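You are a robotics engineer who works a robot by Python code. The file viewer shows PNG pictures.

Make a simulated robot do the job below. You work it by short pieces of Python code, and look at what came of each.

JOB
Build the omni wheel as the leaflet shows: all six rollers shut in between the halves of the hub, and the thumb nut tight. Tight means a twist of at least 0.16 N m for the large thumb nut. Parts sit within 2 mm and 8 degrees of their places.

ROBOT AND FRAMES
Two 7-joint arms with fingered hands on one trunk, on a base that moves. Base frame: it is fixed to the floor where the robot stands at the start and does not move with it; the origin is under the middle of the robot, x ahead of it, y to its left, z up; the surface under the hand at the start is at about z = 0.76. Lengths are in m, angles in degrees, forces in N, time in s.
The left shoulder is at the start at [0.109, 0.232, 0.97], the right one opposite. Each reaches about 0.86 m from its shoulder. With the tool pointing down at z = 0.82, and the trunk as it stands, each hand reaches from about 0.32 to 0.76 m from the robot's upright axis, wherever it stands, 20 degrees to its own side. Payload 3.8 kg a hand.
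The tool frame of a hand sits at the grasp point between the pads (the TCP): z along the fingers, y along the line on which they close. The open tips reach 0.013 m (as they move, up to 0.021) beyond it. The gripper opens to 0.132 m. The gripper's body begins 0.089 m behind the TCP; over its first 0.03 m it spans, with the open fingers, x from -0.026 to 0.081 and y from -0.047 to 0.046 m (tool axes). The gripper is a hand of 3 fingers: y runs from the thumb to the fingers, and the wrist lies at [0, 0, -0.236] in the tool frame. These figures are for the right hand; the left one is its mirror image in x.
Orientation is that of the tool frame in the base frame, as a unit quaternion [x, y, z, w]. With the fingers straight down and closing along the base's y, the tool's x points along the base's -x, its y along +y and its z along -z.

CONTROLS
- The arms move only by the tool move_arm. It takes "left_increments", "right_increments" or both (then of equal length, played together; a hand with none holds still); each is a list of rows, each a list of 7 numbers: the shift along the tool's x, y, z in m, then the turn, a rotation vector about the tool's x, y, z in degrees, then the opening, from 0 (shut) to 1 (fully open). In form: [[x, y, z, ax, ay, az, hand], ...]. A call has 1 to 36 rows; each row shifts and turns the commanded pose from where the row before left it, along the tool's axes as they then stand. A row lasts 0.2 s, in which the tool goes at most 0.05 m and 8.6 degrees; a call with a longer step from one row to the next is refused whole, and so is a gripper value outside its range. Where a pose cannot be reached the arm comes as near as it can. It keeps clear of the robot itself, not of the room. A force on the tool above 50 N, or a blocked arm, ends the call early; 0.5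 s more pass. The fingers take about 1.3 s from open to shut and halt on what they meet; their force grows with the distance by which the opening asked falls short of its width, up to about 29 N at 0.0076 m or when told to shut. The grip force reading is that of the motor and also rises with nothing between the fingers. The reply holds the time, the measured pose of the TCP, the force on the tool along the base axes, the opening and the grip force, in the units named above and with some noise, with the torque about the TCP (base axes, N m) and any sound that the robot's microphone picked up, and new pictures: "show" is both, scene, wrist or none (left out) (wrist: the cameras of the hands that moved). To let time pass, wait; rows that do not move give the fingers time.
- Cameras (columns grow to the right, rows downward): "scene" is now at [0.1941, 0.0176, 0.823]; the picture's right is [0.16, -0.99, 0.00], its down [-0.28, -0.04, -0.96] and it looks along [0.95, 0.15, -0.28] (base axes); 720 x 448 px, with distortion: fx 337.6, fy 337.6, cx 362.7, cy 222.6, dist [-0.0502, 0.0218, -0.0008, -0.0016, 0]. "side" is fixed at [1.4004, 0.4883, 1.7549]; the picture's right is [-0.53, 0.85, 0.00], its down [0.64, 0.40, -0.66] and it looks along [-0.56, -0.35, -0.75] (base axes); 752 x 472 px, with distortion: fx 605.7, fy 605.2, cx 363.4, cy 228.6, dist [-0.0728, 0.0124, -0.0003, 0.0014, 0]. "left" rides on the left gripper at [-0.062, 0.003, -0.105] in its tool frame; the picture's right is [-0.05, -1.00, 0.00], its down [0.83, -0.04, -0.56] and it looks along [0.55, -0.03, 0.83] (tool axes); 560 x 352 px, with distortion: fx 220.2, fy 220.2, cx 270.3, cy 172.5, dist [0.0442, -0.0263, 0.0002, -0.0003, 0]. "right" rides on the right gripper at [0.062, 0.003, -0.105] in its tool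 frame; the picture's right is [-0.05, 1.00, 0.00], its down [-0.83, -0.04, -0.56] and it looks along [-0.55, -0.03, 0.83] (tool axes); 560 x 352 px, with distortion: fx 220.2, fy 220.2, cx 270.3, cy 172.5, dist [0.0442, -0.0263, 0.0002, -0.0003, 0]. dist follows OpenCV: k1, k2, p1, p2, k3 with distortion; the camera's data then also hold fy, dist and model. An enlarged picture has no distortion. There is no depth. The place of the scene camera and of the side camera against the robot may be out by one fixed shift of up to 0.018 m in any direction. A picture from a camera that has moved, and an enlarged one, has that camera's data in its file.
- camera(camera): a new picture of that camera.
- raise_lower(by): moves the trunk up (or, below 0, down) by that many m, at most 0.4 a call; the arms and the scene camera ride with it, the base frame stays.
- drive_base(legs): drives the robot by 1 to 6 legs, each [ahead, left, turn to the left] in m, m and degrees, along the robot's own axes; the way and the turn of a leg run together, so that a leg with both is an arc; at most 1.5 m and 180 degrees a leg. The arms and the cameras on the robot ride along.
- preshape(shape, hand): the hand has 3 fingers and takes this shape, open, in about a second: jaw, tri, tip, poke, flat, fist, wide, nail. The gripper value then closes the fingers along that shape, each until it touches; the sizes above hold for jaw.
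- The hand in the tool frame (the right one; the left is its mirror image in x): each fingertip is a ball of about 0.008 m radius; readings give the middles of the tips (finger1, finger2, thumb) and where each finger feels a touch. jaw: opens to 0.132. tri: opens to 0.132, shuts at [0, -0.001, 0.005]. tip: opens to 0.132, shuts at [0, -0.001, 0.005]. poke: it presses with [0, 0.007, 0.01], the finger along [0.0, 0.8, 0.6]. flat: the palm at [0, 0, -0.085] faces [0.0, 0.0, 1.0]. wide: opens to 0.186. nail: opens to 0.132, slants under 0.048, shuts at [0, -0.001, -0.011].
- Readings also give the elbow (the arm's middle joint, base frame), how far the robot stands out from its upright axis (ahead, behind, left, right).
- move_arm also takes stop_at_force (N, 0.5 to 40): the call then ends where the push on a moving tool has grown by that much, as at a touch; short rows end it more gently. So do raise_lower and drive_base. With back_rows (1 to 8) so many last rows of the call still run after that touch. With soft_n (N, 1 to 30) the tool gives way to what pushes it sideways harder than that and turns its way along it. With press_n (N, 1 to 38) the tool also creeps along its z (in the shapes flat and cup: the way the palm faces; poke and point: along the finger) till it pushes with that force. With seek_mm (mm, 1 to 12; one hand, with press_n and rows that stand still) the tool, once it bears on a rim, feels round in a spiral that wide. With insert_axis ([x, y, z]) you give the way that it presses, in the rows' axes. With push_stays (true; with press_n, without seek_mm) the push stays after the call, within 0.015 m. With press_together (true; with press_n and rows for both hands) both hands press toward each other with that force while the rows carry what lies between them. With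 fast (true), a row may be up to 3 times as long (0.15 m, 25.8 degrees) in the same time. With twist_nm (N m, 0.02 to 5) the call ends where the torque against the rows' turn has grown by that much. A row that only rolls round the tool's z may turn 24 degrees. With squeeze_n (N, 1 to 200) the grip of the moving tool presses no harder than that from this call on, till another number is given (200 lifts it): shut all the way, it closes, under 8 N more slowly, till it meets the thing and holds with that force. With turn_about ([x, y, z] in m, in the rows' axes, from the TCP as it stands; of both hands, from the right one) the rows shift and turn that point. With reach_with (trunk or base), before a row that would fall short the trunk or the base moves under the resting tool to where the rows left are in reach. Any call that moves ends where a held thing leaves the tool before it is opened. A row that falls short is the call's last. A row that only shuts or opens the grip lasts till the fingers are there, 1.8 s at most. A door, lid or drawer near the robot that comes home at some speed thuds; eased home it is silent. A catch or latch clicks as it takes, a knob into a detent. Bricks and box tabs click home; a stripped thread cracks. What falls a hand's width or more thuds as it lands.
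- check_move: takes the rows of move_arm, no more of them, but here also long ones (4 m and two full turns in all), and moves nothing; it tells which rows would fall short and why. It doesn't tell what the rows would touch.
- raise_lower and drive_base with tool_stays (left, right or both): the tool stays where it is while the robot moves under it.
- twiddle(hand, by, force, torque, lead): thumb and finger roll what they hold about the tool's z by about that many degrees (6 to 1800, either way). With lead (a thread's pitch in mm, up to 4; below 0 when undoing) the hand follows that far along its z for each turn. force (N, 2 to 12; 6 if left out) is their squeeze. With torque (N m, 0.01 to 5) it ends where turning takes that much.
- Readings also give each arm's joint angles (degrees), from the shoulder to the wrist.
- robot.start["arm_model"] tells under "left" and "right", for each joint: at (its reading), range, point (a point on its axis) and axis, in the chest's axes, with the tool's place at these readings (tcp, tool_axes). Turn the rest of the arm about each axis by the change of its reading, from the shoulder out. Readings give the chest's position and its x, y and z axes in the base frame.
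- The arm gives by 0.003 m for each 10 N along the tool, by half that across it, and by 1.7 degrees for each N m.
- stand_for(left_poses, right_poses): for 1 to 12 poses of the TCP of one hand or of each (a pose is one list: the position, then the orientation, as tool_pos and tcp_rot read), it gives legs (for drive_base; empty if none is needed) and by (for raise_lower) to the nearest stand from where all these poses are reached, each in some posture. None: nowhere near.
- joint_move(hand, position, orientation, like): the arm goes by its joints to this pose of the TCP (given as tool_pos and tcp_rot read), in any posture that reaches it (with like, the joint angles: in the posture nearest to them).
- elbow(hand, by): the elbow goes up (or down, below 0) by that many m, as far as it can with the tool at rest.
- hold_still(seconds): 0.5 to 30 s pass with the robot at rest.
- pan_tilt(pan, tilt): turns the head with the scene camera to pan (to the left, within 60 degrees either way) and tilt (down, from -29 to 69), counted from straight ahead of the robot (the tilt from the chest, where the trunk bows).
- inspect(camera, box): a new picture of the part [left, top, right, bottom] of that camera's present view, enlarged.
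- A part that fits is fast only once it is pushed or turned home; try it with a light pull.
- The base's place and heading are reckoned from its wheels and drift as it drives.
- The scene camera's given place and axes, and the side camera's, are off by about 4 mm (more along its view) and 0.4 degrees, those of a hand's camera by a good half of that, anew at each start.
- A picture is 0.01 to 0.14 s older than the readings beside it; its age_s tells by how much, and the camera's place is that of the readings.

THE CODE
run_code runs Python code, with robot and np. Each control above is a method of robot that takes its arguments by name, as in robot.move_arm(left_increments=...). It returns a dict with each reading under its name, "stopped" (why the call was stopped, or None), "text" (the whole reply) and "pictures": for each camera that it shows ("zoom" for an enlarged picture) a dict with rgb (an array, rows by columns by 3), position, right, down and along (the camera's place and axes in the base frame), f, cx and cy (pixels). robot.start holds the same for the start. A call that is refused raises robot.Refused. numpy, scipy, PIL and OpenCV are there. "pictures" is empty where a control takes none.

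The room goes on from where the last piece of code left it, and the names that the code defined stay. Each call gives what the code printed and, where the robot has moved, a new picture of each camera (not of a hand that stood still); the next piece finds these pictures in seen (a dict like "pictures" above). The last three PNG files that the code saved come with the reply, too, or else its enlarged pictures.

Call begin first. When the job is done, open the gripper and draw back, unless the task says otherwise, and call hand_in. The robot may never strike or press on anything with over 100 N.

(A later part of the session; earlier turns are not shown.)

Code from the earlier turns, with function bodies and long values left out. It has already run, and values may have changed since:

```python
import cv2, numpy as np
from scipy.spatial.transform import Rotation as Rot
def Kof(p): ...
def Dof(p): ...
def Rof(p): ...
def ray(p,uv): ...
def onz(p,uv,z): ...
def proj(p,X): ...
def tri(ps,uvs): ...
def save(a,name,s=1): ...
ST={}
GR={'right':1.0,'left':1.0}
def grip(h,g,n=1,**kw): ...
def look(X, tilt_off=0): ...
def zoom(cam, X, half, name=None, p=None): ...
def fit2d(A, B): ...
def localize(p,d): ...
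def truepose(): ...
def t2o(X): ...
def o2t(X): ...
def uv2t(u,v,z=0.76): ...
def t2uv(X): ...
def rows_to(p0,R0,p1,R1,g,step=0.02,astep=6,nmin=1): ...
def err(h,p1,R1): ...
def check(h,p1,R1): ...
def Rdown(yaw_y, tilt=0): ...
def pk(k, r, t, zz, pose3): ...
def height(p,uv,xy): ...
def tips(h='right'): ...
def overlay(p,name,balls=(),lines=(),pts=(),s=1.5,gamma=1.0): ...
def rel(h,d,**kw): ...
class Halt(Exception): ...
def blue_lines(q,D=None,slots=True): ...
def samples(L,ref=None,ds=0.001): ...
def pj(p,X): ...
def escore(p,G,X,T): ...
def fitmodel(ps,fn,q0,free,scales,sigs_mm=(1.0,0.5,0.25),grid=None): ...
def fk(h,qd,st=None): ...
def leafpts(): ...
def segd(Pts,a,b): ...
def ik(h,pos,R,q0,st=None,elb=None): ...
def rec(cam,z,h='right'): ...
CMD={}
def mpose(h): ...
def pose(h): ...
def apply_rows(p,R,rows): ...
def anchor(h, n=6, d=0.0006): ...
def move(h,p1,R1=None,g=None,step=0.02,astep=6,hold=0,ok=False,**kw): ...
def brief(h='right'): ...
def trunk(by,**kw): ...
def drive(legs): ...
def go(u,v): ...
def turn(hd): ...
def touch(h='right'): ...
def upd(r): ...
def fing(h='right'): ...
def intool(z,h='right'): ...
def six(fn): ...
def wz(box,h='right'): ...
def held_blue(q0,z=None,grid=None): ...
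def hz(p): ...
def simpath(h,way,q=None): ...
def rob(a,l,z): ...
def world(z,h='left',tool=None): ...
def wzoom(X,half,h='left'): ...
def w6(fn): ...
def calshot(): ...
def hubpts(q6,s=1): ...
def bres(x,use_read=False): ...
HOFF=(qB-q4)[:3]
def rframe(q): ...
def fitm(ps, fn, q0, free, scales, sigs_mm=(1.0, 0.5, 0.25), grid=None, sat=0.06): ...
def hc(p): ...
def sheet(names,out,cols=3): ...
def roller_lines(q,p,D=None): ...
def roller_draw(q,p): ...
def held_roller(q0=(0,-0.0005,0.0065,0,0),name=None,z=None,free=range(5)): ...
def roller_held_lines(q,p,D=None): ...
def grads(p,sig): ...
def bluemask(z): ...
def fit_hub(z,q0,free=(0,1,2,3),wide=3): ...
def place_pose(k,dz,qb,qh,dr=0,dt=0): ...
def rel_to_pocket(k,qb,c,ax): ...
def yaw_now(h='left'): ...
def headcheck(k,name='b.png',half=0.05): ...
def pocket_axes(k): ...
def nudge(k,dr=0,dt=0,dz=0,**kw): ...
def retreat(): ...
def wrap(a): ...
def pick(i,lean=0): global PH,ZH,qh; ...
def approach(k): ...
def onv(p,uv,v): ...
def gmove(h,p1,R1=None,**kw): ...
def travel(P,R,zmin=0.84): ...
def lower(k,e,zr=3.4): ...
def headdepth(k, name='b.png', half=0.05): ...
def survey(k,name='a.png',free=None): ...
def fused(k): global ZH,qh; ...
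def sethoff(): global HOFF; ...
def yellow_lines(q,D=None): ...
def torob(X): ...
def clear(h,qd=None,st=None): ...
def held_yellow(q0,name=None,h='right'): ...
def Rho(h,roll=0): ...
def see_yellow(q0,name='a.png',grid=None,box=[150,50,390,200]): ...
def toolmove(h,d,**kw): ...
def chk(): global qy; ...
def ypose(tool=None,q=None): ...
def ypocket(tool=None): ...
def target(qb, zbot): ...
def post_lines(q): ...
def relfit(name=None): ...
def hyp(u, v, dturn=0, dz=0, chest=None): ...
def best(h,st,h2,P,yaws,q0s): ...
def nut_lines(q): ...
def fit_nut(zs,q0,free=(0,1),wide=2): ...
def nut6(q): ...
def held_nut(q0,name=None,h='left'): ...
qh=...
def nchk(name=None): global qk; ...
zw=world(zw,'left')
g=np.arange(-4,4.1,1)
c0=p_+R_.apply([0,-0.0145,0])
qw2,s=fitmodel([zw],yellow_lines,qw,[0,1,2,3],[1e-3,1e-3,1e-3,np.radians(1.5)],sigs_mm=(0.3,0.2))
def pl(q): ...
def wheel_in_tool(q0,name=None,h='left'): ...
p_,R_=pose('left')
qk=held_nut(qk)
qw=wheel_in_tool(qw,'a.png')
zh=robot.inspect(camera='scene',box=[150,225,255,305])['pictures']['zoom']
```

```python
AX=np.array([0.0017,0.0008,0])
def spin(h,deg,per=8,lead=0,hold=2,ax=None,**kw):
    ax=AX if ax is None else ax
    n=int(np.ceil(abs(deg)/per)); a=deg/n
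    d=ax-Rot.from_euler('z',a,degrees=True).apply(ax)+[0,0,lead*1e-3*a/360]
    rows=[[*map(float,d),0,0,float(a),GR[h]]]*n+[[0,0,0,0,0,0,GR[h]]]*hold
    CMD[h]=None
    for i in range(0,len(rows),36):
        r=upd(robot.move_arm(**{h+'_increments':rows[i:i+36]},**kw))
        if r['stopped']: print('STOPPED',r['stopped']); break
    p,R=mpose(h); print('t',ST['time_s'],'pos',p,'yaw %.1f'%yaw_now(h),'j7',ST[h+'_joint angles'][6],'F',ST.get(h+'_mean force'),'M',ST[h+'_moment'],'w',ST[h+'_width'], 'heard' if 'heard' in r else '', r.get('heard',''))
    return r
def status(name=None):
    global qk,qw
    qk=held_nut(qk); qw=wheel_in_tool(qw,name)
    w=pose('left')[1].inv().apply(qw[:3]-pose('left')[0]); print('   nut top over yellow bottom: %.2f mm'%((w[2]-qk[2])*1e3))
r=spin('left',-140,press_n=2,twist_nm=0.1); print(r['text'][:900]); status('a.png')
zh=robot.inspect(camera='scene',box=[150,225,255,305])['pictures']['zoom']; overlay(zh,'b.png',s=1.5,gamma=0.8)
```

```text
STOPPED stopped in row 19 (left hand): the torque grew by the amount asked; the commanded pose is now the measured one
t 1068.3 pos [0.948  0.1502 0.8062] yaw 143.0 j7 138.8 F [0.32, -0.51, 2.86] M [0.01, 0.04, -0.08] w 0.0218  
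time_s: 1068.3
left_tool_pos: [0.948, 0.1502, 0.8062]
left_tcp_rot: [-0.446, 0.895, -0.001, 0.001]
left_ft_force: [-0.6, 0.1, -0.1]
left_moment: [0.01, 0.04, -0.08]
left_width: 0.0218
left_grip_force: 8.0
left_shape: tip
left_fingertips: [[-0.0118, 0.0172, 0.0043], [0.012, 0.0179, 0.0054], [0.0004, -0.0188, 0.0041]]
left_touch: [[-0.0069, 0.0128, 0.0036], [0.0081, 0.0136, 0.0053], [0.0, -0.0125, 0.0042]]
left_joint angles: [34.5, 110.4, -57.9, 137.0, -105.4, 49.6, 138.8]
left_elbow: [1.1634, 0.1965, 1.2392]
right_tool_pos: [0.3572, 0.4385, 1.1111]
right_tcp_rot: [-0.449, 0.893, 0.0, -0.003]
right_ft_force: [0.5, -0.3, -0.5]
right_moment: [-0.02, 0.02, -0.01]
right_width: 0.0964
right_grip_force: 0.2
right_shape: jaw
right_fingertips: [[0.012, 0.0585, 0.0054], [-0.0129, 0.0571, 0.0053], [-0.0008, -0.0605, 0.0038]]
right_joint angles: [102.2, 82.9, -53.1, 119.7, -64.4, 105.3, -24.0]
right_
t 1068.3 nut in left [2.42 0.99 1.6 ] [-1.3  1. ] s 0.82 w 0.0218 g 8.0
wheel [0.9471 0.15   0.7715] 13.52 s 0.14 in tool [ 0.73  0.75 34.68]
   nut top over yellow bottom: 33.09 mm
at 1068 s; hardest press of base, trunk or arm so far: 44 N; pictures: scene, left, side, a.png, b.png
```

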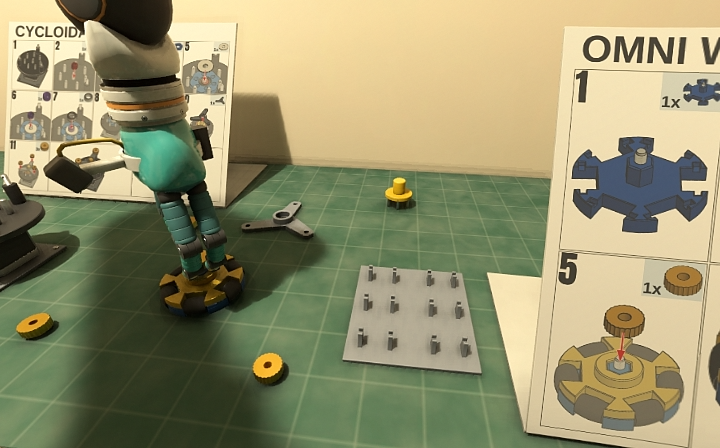

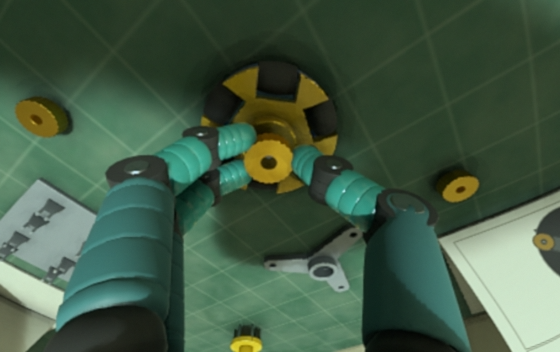

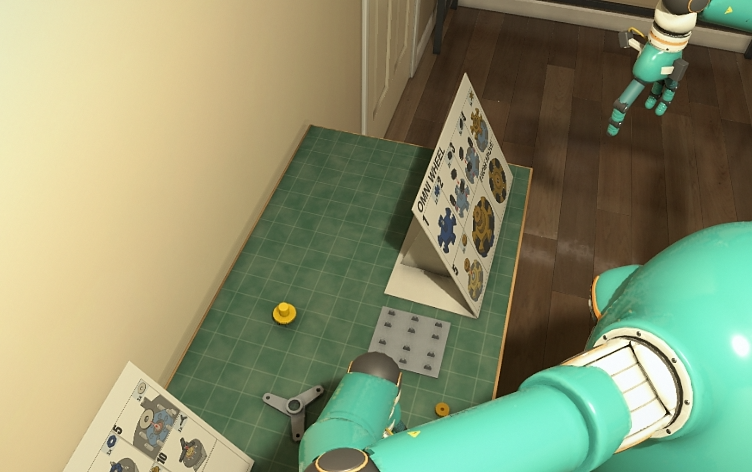

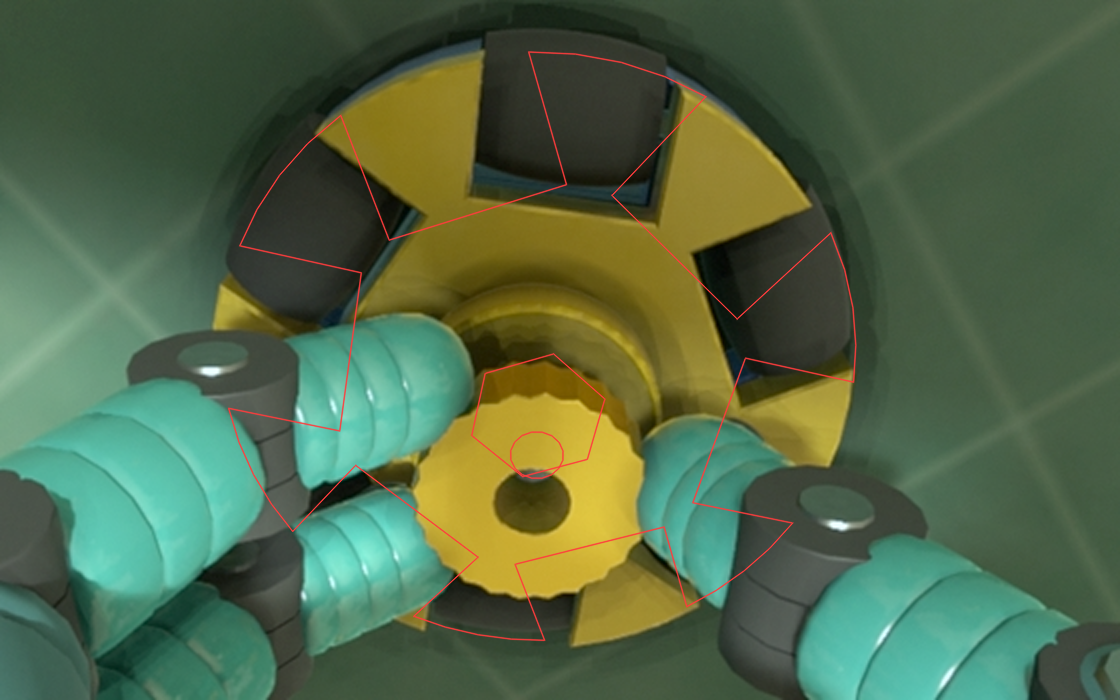

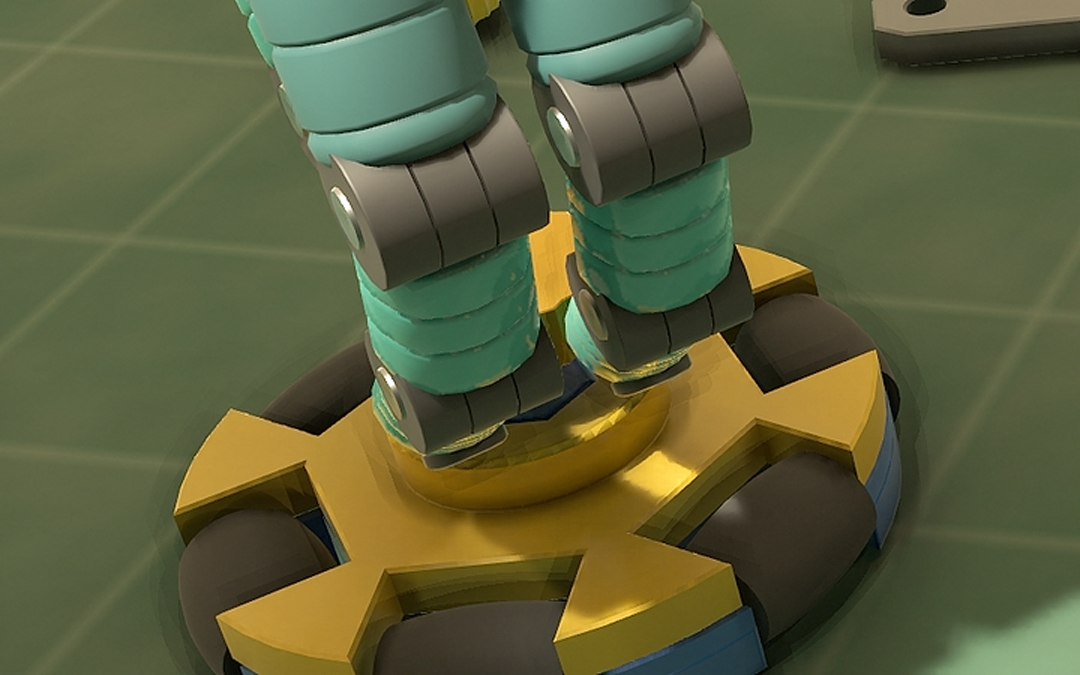

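```python
def wheel_in_tool(q0,name=None,h='left'):
    zw=world(wz([190,55,360,205],h),h); g=np.arange(-2,2.1,2); p_,R_=pose(h)
    q,s=fitmodel([zw],yellow_lines,q0,[0,1,3],[1e-3,1e-3,np.radians(1.5)],sigs_mm=(1.0,0.4),grid=[g,g,np.arange(-20,20,1.5)])
    q,s=fitmodel([zw],yellow_lines,q,[0,1,2,3],[1e-3,1e-3,1e-3,np.radians(1.5)],sigs_mm=(0.3,0.2))
    q[3]%=np.pi/3
    print('wheel',q[:3],np.degrees(q[3]).round(2),'s %.2f'%s,'in tool',(R_.inv().apply(q[:3]-p_)*1e3).round(2))
    if name: overlay(zw,name,lines=yellow_lines(q)+pl(q),s=2,gamma=0.8)
    return q
status('a.png'); qk=held_nut(qk,'b.png')
Ms=[];Fs=[]
for i in range(8):
    r=upd(robot.hold_still(seconds=0.5)); Ms.append(r['left_moment']);Fs.append(r['left_mean force'])
print(np.mean(Ms,0),np.std(Ms,0),np.mean(Fs,0)); print(r['text'][-700:])
```

```text
t 1068.3 nut in left [2.46 0.99 1.65] [-1.2  1.1] s 0.83 w 0.0218 g 8.0
wheel [0.9467 0.1504 0.7737] 48.52 s 0.56 in tool [ 0.67  1.3  32.54]
   nut top over yellow bottom: 30.89 mm
t 1068.3 nut in left [2.43 0.99 1.6 ] [-1.3  1.1] s 0.84 w 0.0218 g 8.0
[ 0.0063 -0.0175 -0.0475] [0.0099 0.0244 0.0156] [0.3325 0.1713 0.5412]
]
right_mean force: [-0.21, 0.28, 0.21]
right_moment: [-0.01, -0.01, -0.03]
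right_width: 0.0964
right_grip_force: 0.1
right_shape: jaw
right_fingertips: [[0.012, 0.0585, 0.0054], [-0.0129, 0.0571, 0.0053], [-0.0008, -0.0605, 0.0038]]
right_joint angles: [102.2, 82.9, -53.1, 119.7, -64.4, 105.3, -24.0]
right_elbow: [0.2389, 0.6995, 1.2565]
trunk travel left (down, up): [-0.45, 0.031]
robot x, y, heading: [0.7745, 0.5882, -126.8]
stands out: [0.457, 0.28, 0.626, 0.558]
chest position: [0.7692, 0.5812, 1.1547]
chest axes: [[-0.5764, -0.7745, -0.2606], [0.8022, -0.5971, 0.0], [-0.1556, -0.2091, 0.9654]]
head pan, tilt: [45.8, 31.0]
hardest press of base, trunk or arm so far: 44 N
stops so far: 1
at 1072 s; hardest press of base, trunk or arm so far: 44 N; pictures: scene, side, a.png, b.png
```

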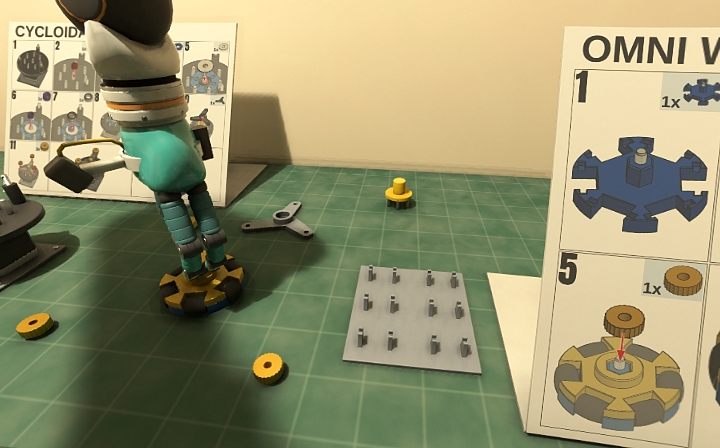

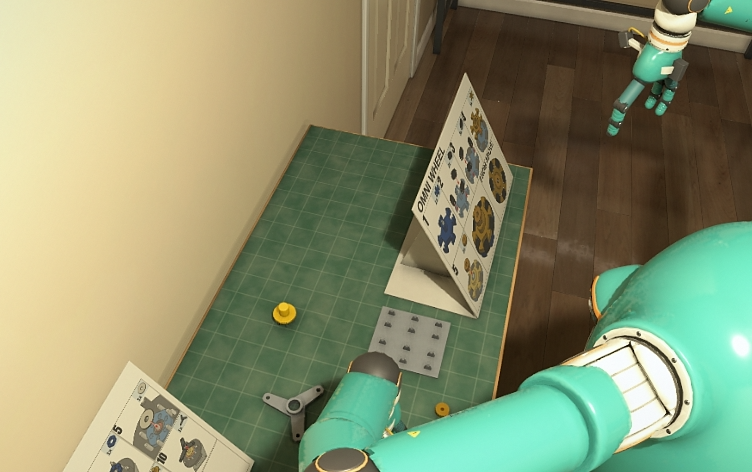

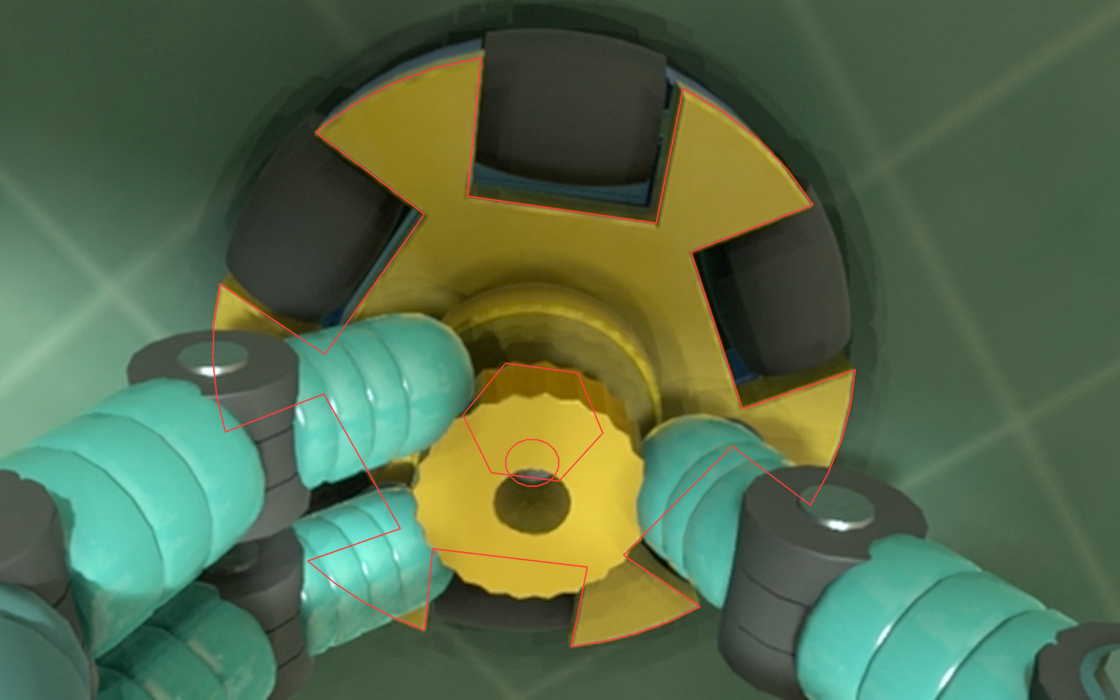

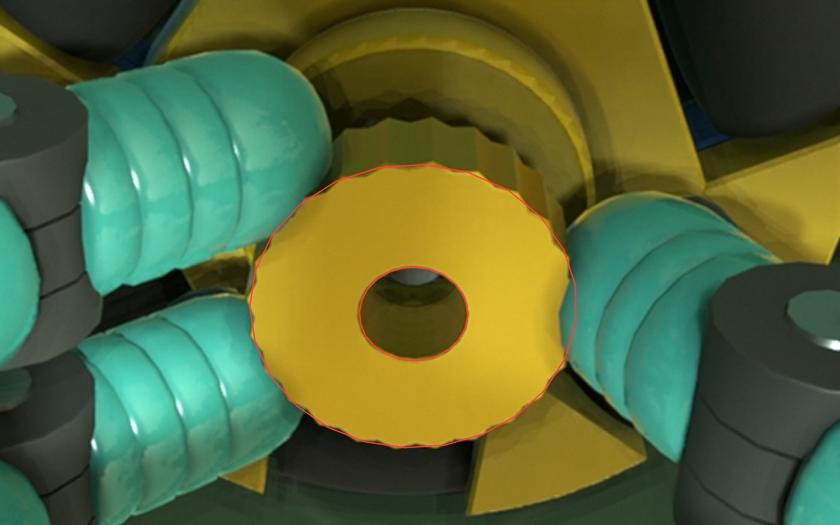

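```python
AX=np.array([0.0018,0.001,0])
for i in range(3):
    r=spin('left',40,per=8,press_n=2.5,twist_nm=0.2); status()
    if r['stopped']: break
zh=robot.inspect(camera='scene',box=[150,225,255,305])['pictures']['zoom']; overlay(zh,'b.png',s=1.5,gamma=0.8)
```

```text
t 1073.9 pos [0.9476 0.1495 0.8049] yaw 103.0 j7 98.6 F [-0.14, 0.19, 1.51] M [-0.01, 0.04, 0.0] w 0.0222  
t 1073.9 nut in left [1.91 1.17 0.53] [-0.2  0.6] s 0.76 w 0.0222 g 7.9
wheel [0.9467 0.1508 0.7729] 48.53 s 0.56 in tool [ 0.66  1.45 32.02]
   nut top over yellow bottom: 31.49 mm
t 1075.5 pos [0.9467 0.1489 0.8047] yaw 62.9 j7 58.4 F [-0.33, 0.87, 1.96] M [0.0, 0.0, 0.03] w 0.0224  
t 1075.5 nut in left [2.12 1.28 0.64] [0.3 0. ] s 0.69 w 0.0224 g 8.5
wheel [0.9469 0.1509 0.7729] 47.84 s 0.59 in tool [ 0.8   1.78 31.84]
   nut top over yellow bottom: 31.21 mm
t 1077.3 pos [0.946  0.1485 0.8047] yaw 23.1 j7 18.9 F [-0.79, 1.13, 1.86] M [-0.02, -0.01, 0.04] w 0.0224  
t 1077.3 nut in left [1.97 1.28 0.3 ] [-0.1 -0.4] s 0.66 w 0.0224 g 7.7
wheel [0.9474 0.15   0.7729] 46.65 s 0.60 in tool [ 0.96  1.69 31.85]
   nut top over yellow bottom: 31.55 mm
at 1077 s; hardest press of base, trunk or arm so far: 44 N; pictures: scene, left, side, b.png
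```

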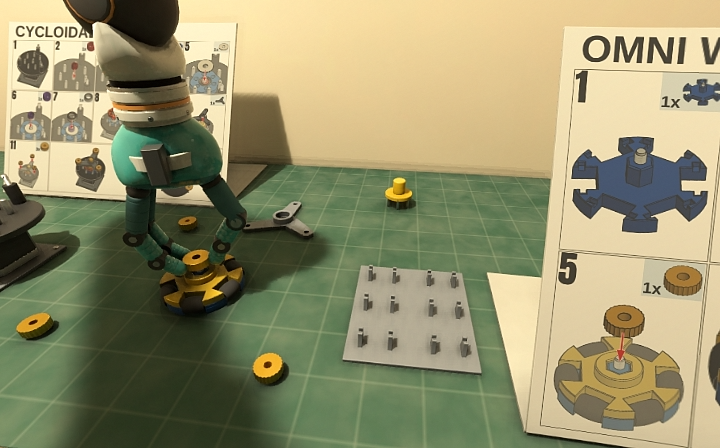

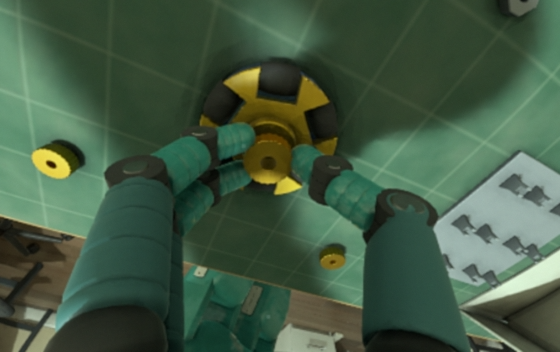

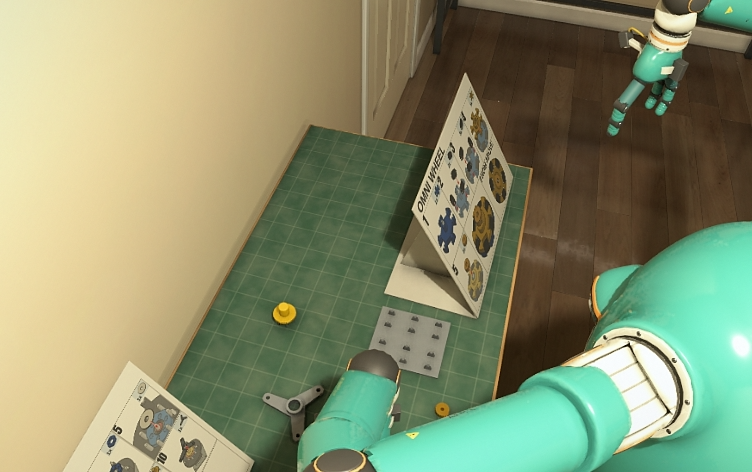

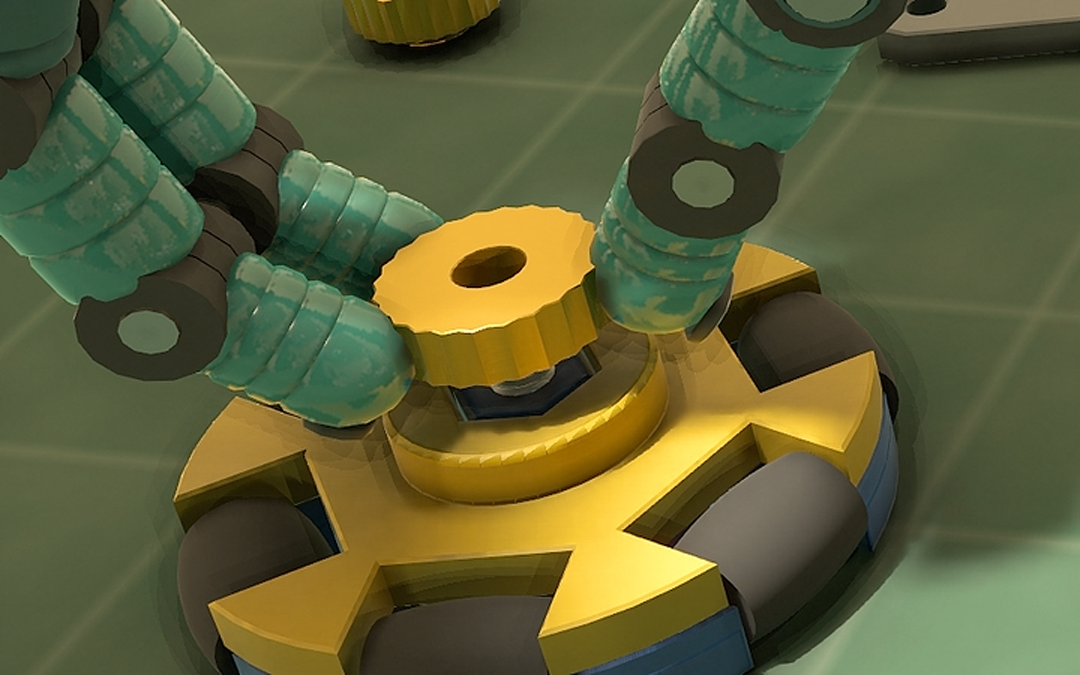

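```python
qhh=qh.copy()
def gauge(name=None,z0=None):
    global qhh,NZ
    z=hc(zoom('scene',np.r_[qhh[:2],0.785]-HOFF,0.06)); g=np.arange(-2,2.1,2)
    q,s=fitmodel([z],yellow_lines,qhh,[0,1,3],[1e-3,1e-3,np.radians(1.5)],sigs_mm=(1.0,0.4,0.2,0.15),grid=[g,g,np.arange(-20,20,1.5)])
    q[3]%=np.pi/3; qhh=q
    n,s2=fitmodel([z],nut_lines,[q[0],q[1],0.8025,0.0138,0.00458],[2],[1e-3],sigs_mm=(0.5,0.25,0.15),grid=[np.arange(-6,5,0.5)])
    NZ=(n[2]-q[2])*1e3
    print('gauge wheel',q[:2],'%.1f s %.2f'%(np.degrees(q[3]),s),'nut top over yellow bottom %.2f s %.2f'%(NZ,s2))
    if name: overlay(z,name,lines=yellow_lines(q)+nut_lines(n),s=1.5,gamma=0.8)
gauge('a.png')
for i in range(2):
    r=spin('left',80,per=8,press_n=1.5,twist_nm=0.12); status(); gauge('b.png')
    if r['stopped']: break
```

```text
gauge wheel [0.9589 0.1471] 46.3 s 0.48 nut top over yellow bottom 33.65 s 0.64
t 1080.0 pos [0.9454 0.1502 0.8029] yaw -56.6 j7 -60.5 F [0.4, -0.49, 0.92] M [0.0, 0.02, 0.01] w 0.0224  
t 1080.0 nut in left [2.21 1.37 0.76] [-0.4  0.6] s 0.79 w 0.0224 g 7.7
wheel [0.9473 0.1492 0.7715] 43.69 s 0.58 in tool [ 0.89  1.9  31.38]
   nut top over yellow bottom: 30.62 mm
gauge wheel [0.9584 0.1459] 43.4 s 0.52 nut top over yellow bottom 34.12 s 0.22
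t 1082.6 pos [0.9463 0.1527 0.8038] yaw -137.0 j7 -140.2 F [1.06, -0.04, 1.6] M [-0.03, -0.01, 0.03] w 0.0224  
t 1082.6 nut in left [2.35 1.28 0.5 ] [ 0.5 -0.8] s 0.83 w 0.0224 g 8.0
wheel [0.946  0.1509 0.7728] 39.87 s 0.58 in tool [ 1.12  1.47 31.04]
   nut top over yellow bottom: 30.54 mm
gauge wheel [0.9567 0.1466] 39.8 s 0.46 nut top over yellow bottom 33.08 s 0.67
at 1083 s; hardest press of base, trunk or arm so far: 44 N; pictures: scene, left, side, a.png, b.png
```

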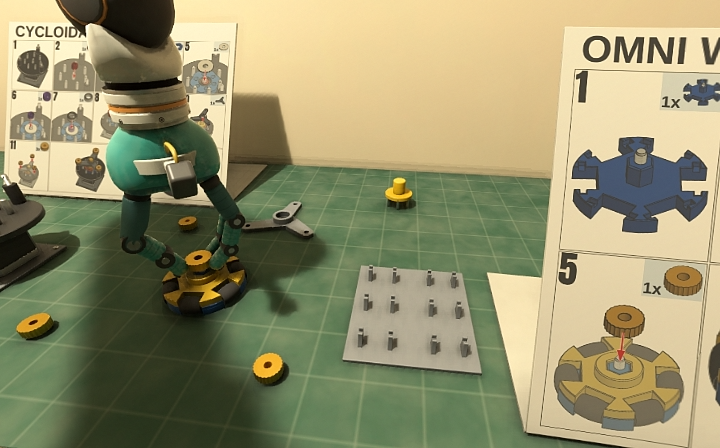

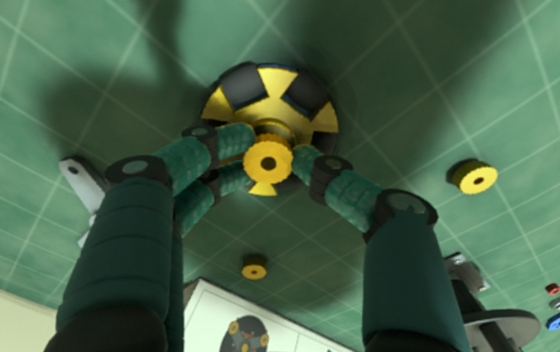

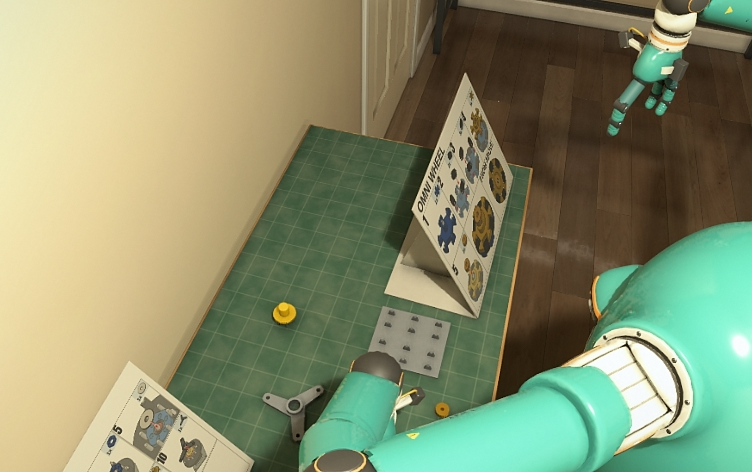

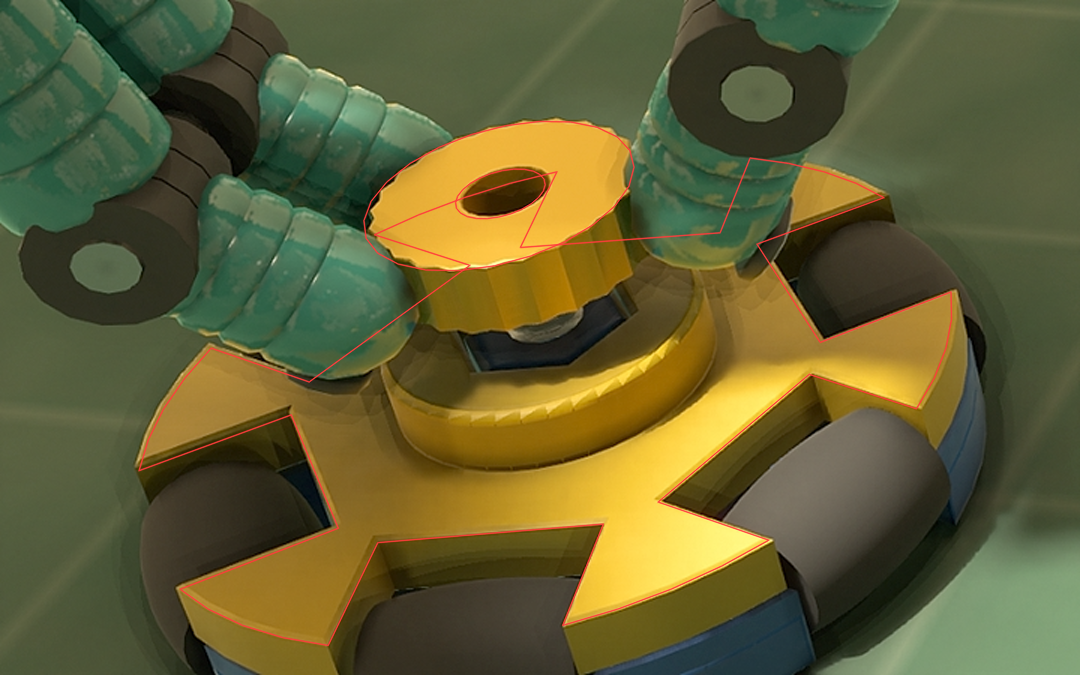

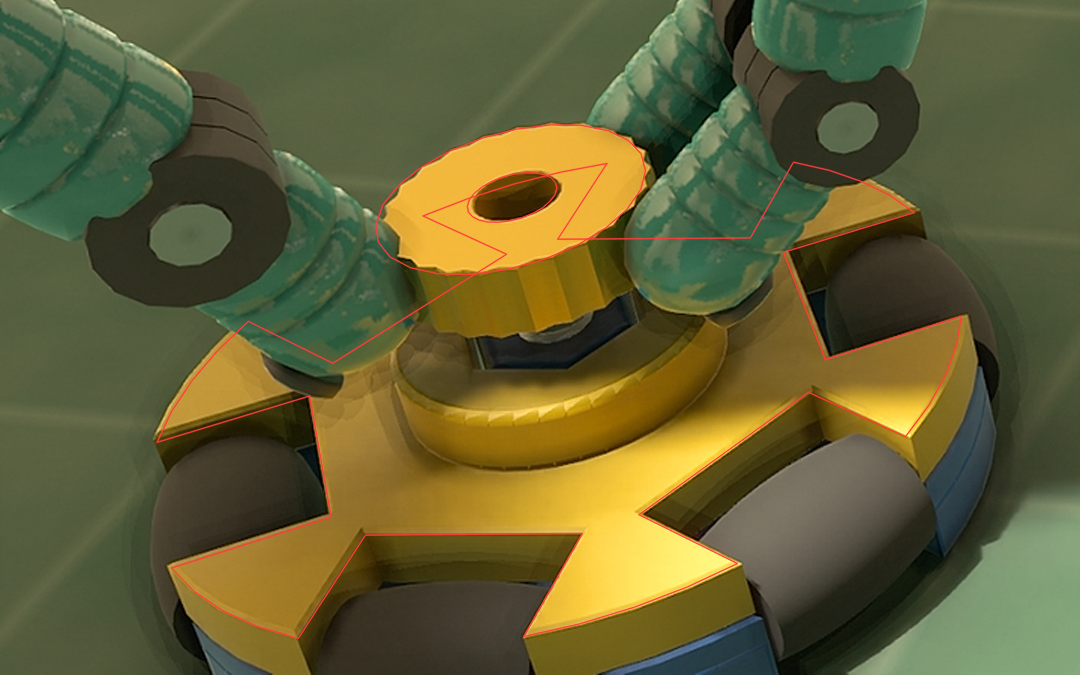

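```python
AX=np.array([0.0006,0.0011,0])
TOT=280
def stroke():
    global qk,TOT
    grip('left',0.27,2)
    j7=ST['left_joint angles'][6]
    spin('left',-(140-j7),per=8,hold=1,stop_at_force=5) if False else spin('left',-(140-j7),per=8,hold=1)
    qk=held_nut(qk)
    d=qk[:3]-np.array([0.0017,0.0012,0.0015]); d=np.clip(d,-0.002,0.002)
    upd(robot.move_arm(left_increments=[[*map(float,d),0,0,0,0.27],[0,0,0,0,0,0,0.27]]))
    grip('left',0.12,1,squeeze_n=8); grip('left',0.12,2); qk=held_nut(qk)
    y0=ST['left_joint angles'][6]
    r=spin('left',280,per=8,hold=1,press_n=1.2,twist_nm=0.12)
    TOT+=y0-ST['left_joint angles'][6]
    qk=held_nut(qk); gauge('b.png'); print('total',TOT)
    return r
r=stroke()
```

```text
t 1091.8 pos [0.948  0.1511 0.8038] yaw 143.0 j7 138.8 F [0.25, 0.1, 0.47] M [0.0, 0.01, -0.01] w 0.0367  
t 1091.8 nut in left [3.9  0.13 0.53] [-2.   1.1] s 0.78 w 0.0367 g 0.0
t 1094.4 nut in left [1.85 1.42 1.95] [-0.7  1.4] s 0.80 w 0.0205 g 7.9
t 1102.0 pos [0.9459 0.1519 0.8027] yaw -136.9 j7 -140.6 F [0.35, -0.61, 0.37] M [-0.03, 0.01, 0.04] w 0.02  
t 1102.0 nut in left [1.9  1.77 1.24] [0.1 0.2] s 0.86 w 0.02 g 7.6
gauge wheel [0.9557 0.1457] 26.3 s 0.52 nut top over yellow bottom 32.12 s 0.66
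total 558.8
at 1102 s; hardest press of base, trunk or arm so far: 44 N; pictures: scene, side, b.png
```

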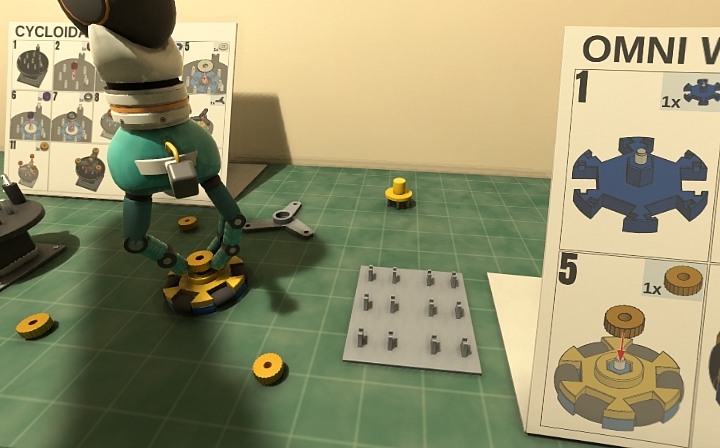

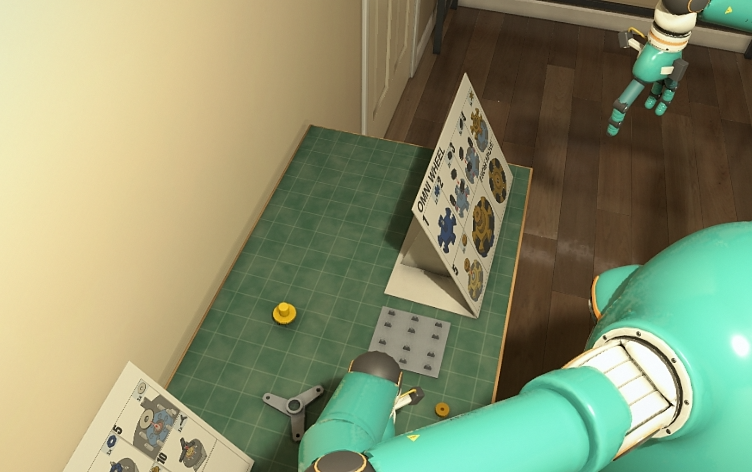

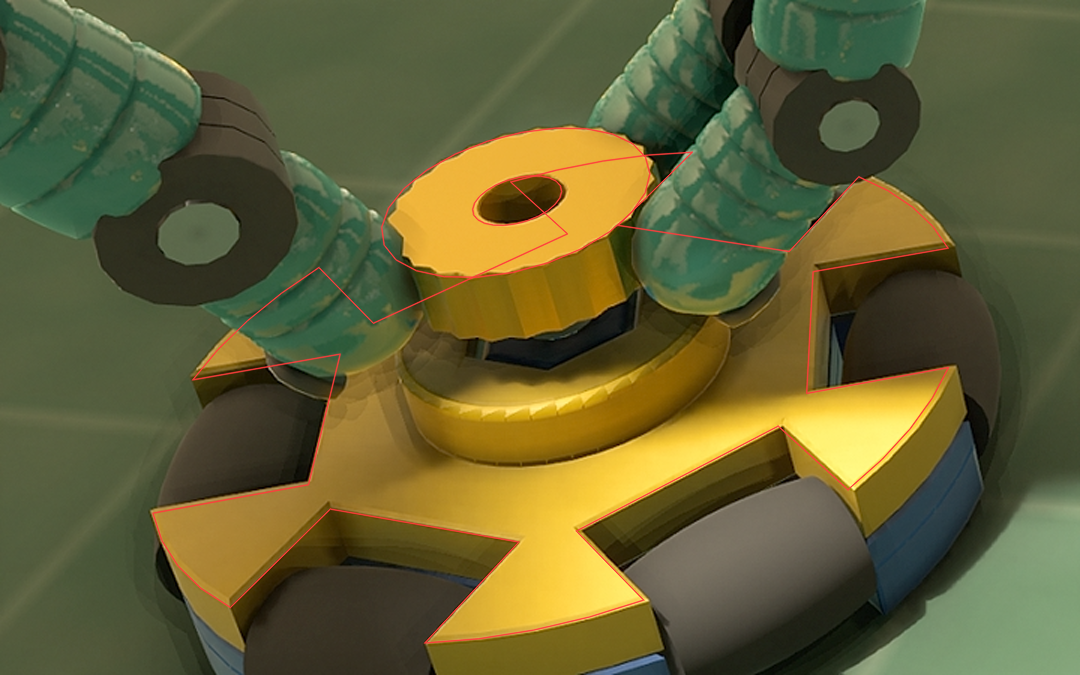

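```python
for i in range(3):
    z0=NZ; r=stroke()
    if r['stopped'] or z0-NZ<0.6: break
```

```text
t 1111.1 pos [0.9463 0.1505 0.8032] yaw 143.6 j7 139.3 F [0.85, -0.29, -0.5] M [-0.02, -0.01, 0.01] w 0.0354  
t 1111.1 nut in left [4.03 0.87 1.85] [-1.9  1.9] s 0.84 w 0.0354 g 0.0
t 1113.4 nut in left [ 1.75  0.43 -0.73] [-1.1  0.3] s 0.90 w 0.0216 g 6.4
t 1120.9 pos [0.9435 0.1498 0.8   ] yaw -136.5 j7 -140.3 F [-0.48, -0.6, 0.23] M [-0.06, 0.02, 0.05] w 0.0216  
t 1120.9 nut in left [ 0.93  0.23 -0.69] [-0.7 -0.4] s 0.85 w 0.0216 g 8.2
gauge wheel [0.9547 0.1464] 0.9 s 0.45 nut top over yellow bottom 31.68 s 0.82
total 838.0999999999999
at 1121 s; hardest press of base, trunk or arm so far: 44 N; pictures: scene, side, b.png
```

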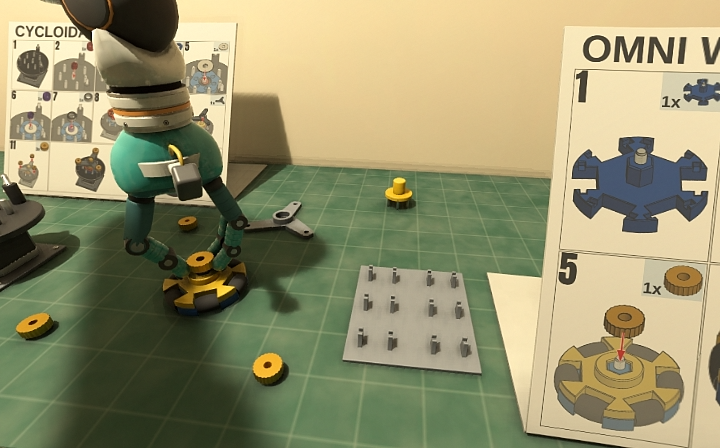

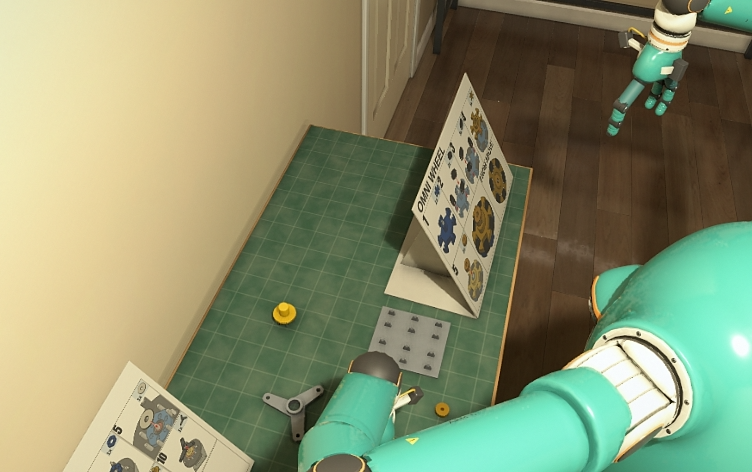

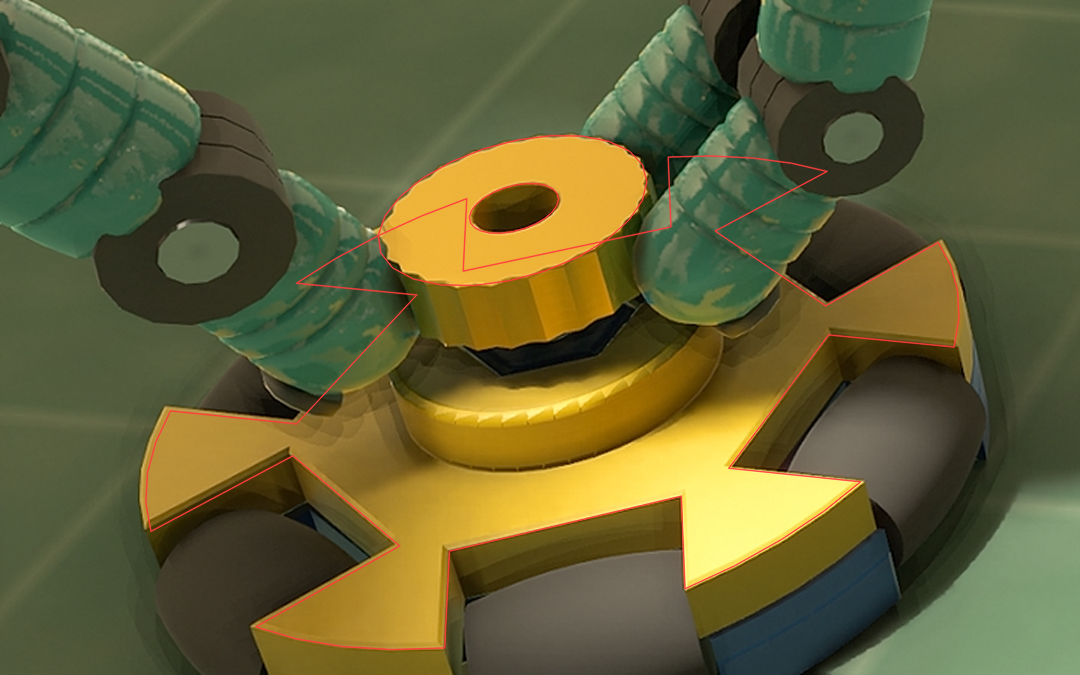

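```python
grip('left',0.30,2)
CMD['left']=None
rel('left',[0,0,0.04],step=0.006,hold=1)
spin('left',-140,per=8,hold=1)
gauge('a.png')
z=hc(zoom('scene',np.r_[qhh[:2],0.793]-HOFF,0.028)); overlay(z,'b.png',s=1.5,gamma=0.55); print(z['position'],np.degrees(np.arctan2(z['position'][2]-0.79,np.linalg.norm(z['position'][:2]-qhh[:2]))))
```

```text
t 1128.0 pos [0.9439 0.1486 0.8411] yaw 3.7 j7 -3.3 F [0.28, -0.25, 0.67] M [0.0, 0.01, -0.01] w 0.0397  
gauge wheel [0.9552 0.146 ] 0.8 s 0.59 nut top over yellow bottom 31.06 s 0.71
[0.7327 0.4073 1.0251] 34.40950702046039
at 1128 s; hardest press of base, trunk or arm so far: 44 N; pictures: scene, left, side, a.png, b.png
```

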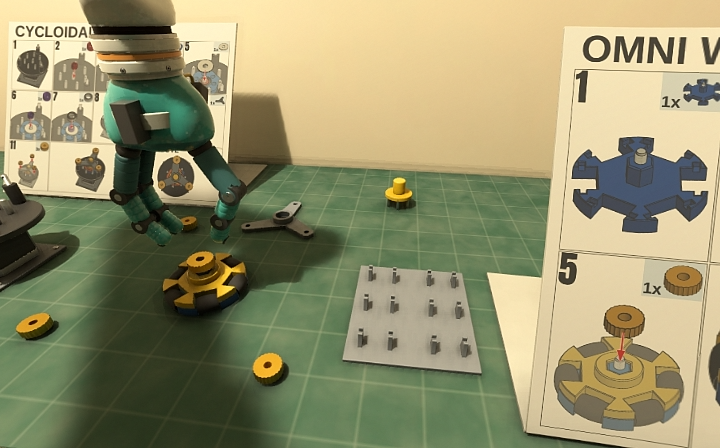

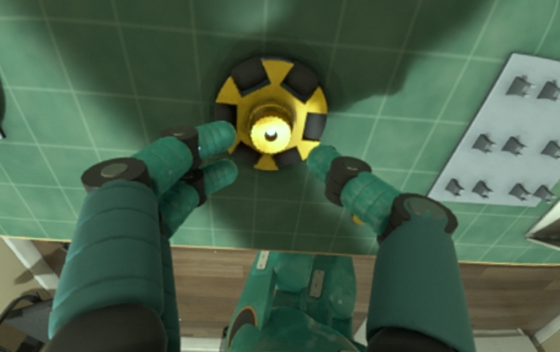

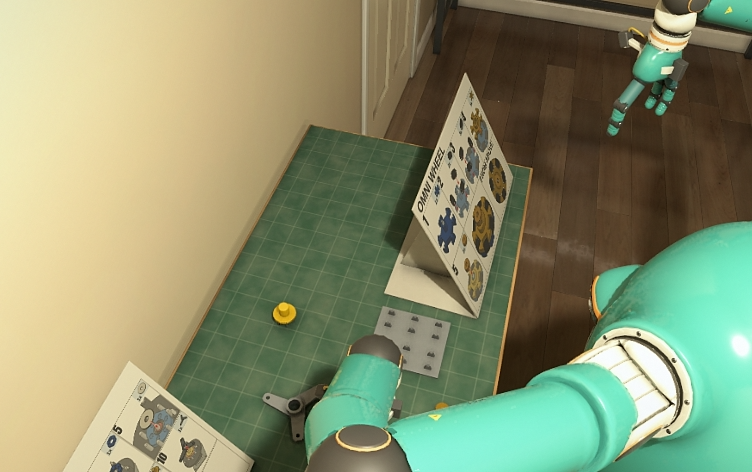

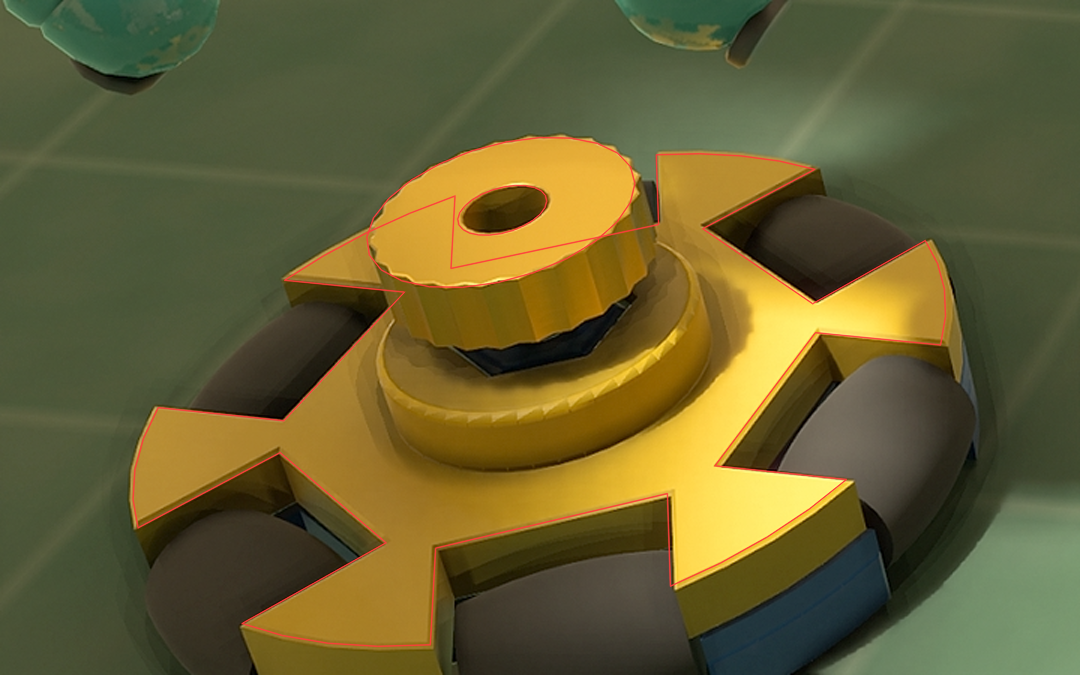

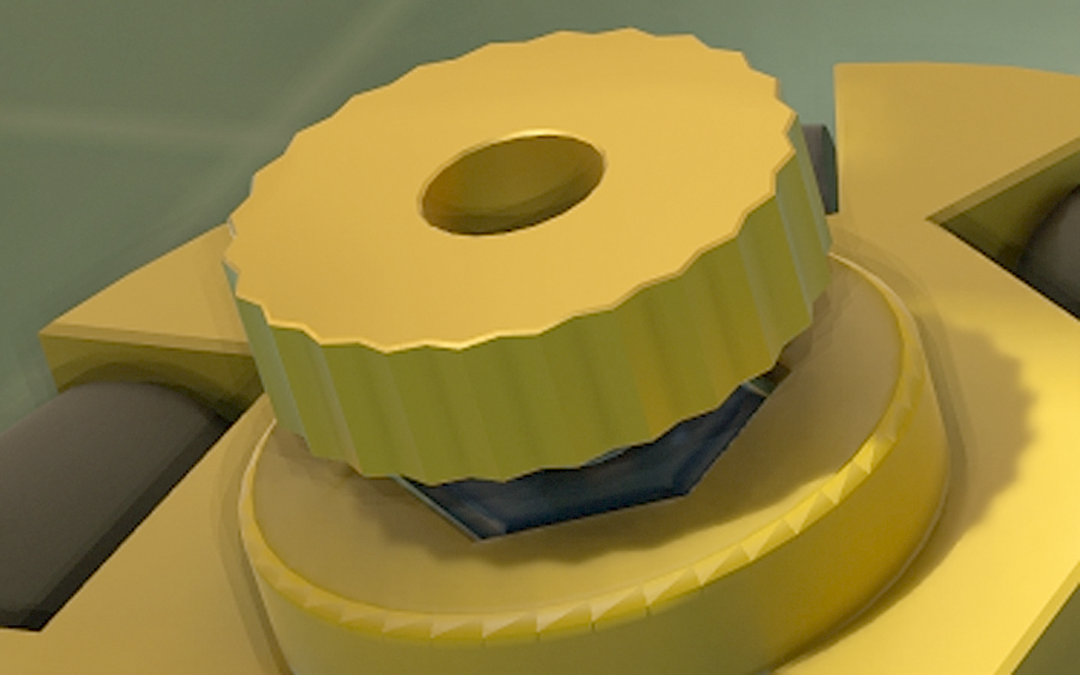

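```python
def regrip(ztop=0.0026,sq=8):
    global qk
    for k in range(3):
        qk=held_nut(qk)
        d=qk[:3]-np.array([0.0015,0.0011,ztop]); d=np.clip(d,-0.003,0.003)
        if np.abs(d).max()<0.0006: break
        upd(robot.move_arm(left_increments=[[*map(float,d*0.8),0,0,0,GR['left']],[0,0,0,0,0,0,GR['left']]])); CMD['left']=None
        qk[:3]-=d*0.8
    grip('left',0.12,1,squeeze_n=sq); grip('left',0.12,2); qk=held_nut(qk)
spin('left',-(140-ST['left_joint angles'][6]),per=8,hold=1)
p_,R_=mpose('left'); move('left',np.r_[p_[:2],0.812],R_,step=0.006,hold=1)
qk=held_nut([0.002,0.001,0.0113,0,0],'a.png')
p_,R_=mpose('left'); move('left',p_+R_.apply(qk[:3]-[0.0015,0.0011,0.0035]),R_,step=0.003,hold=1); qk[:3]=[0.0015,0.0011,0.0035]
grip('left',0.27,2); regrip()
y0=ST['left_joint angles'][6]
r=spin('left',280,per=8,hold=1,lead=1.25,twist_nm=0.12); TOT+=y0-ST['left_joint angles'][6]
qk=held_nut(qk); gauge('b.png'); print(TOT)
```

```text
t 1132.0 pos [0.9451 0.1493 0.8402] yaw 147.0 j7 139.4 F [0.28, -0.25, 0.67] M [0.0, 0.03, -0.04] w 0.0397  
t 1133.2 nut in left [ 2.67  0.91 13.39] [-1.4  2.6] s 0.71 w 0.0397 g 0.1
t 1135.3 nut in left [1.37 1.48 0.76] [-0.6  0.9] s 0.75 w 0.0366 g 0.0
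t 1135.9 nut in left [0.88 1.13 2.74] [-0.5  1.2] s 0.73 w 0.0369 g 0.0
t 1136.7 nut in left [2.42 0.61 3.35] [-1.8  2. ] s 0.74 w 0.0369 g 0.0
t 1139.0 nut in left [0.82 1.48 2.61] [-1.   1.3] s 0.79 w 0.0202 g 8.2
t 1146.4 pos [0.9442 0.1504 0.8037] yaw -133.2 j7 -136.9 F [-0.22, 0.1, -0.24] M [0.02, -0.04, -0.01] w 0.0202  
t 1146.4 nut in left [0.56 1.66 2.03] [ 0.1 -0.7] s 0.83 w 0.0202 g 8.0
gauge wheel [0.9536 0.1456] 26.1 s 0.46 nut top over yellow bottom 30.55 s 0.54
1117.3
at 1146 s; hardest press of base, trunk or arm so far: 44 N; pictures: scene, left, side, a.png, b.png
```

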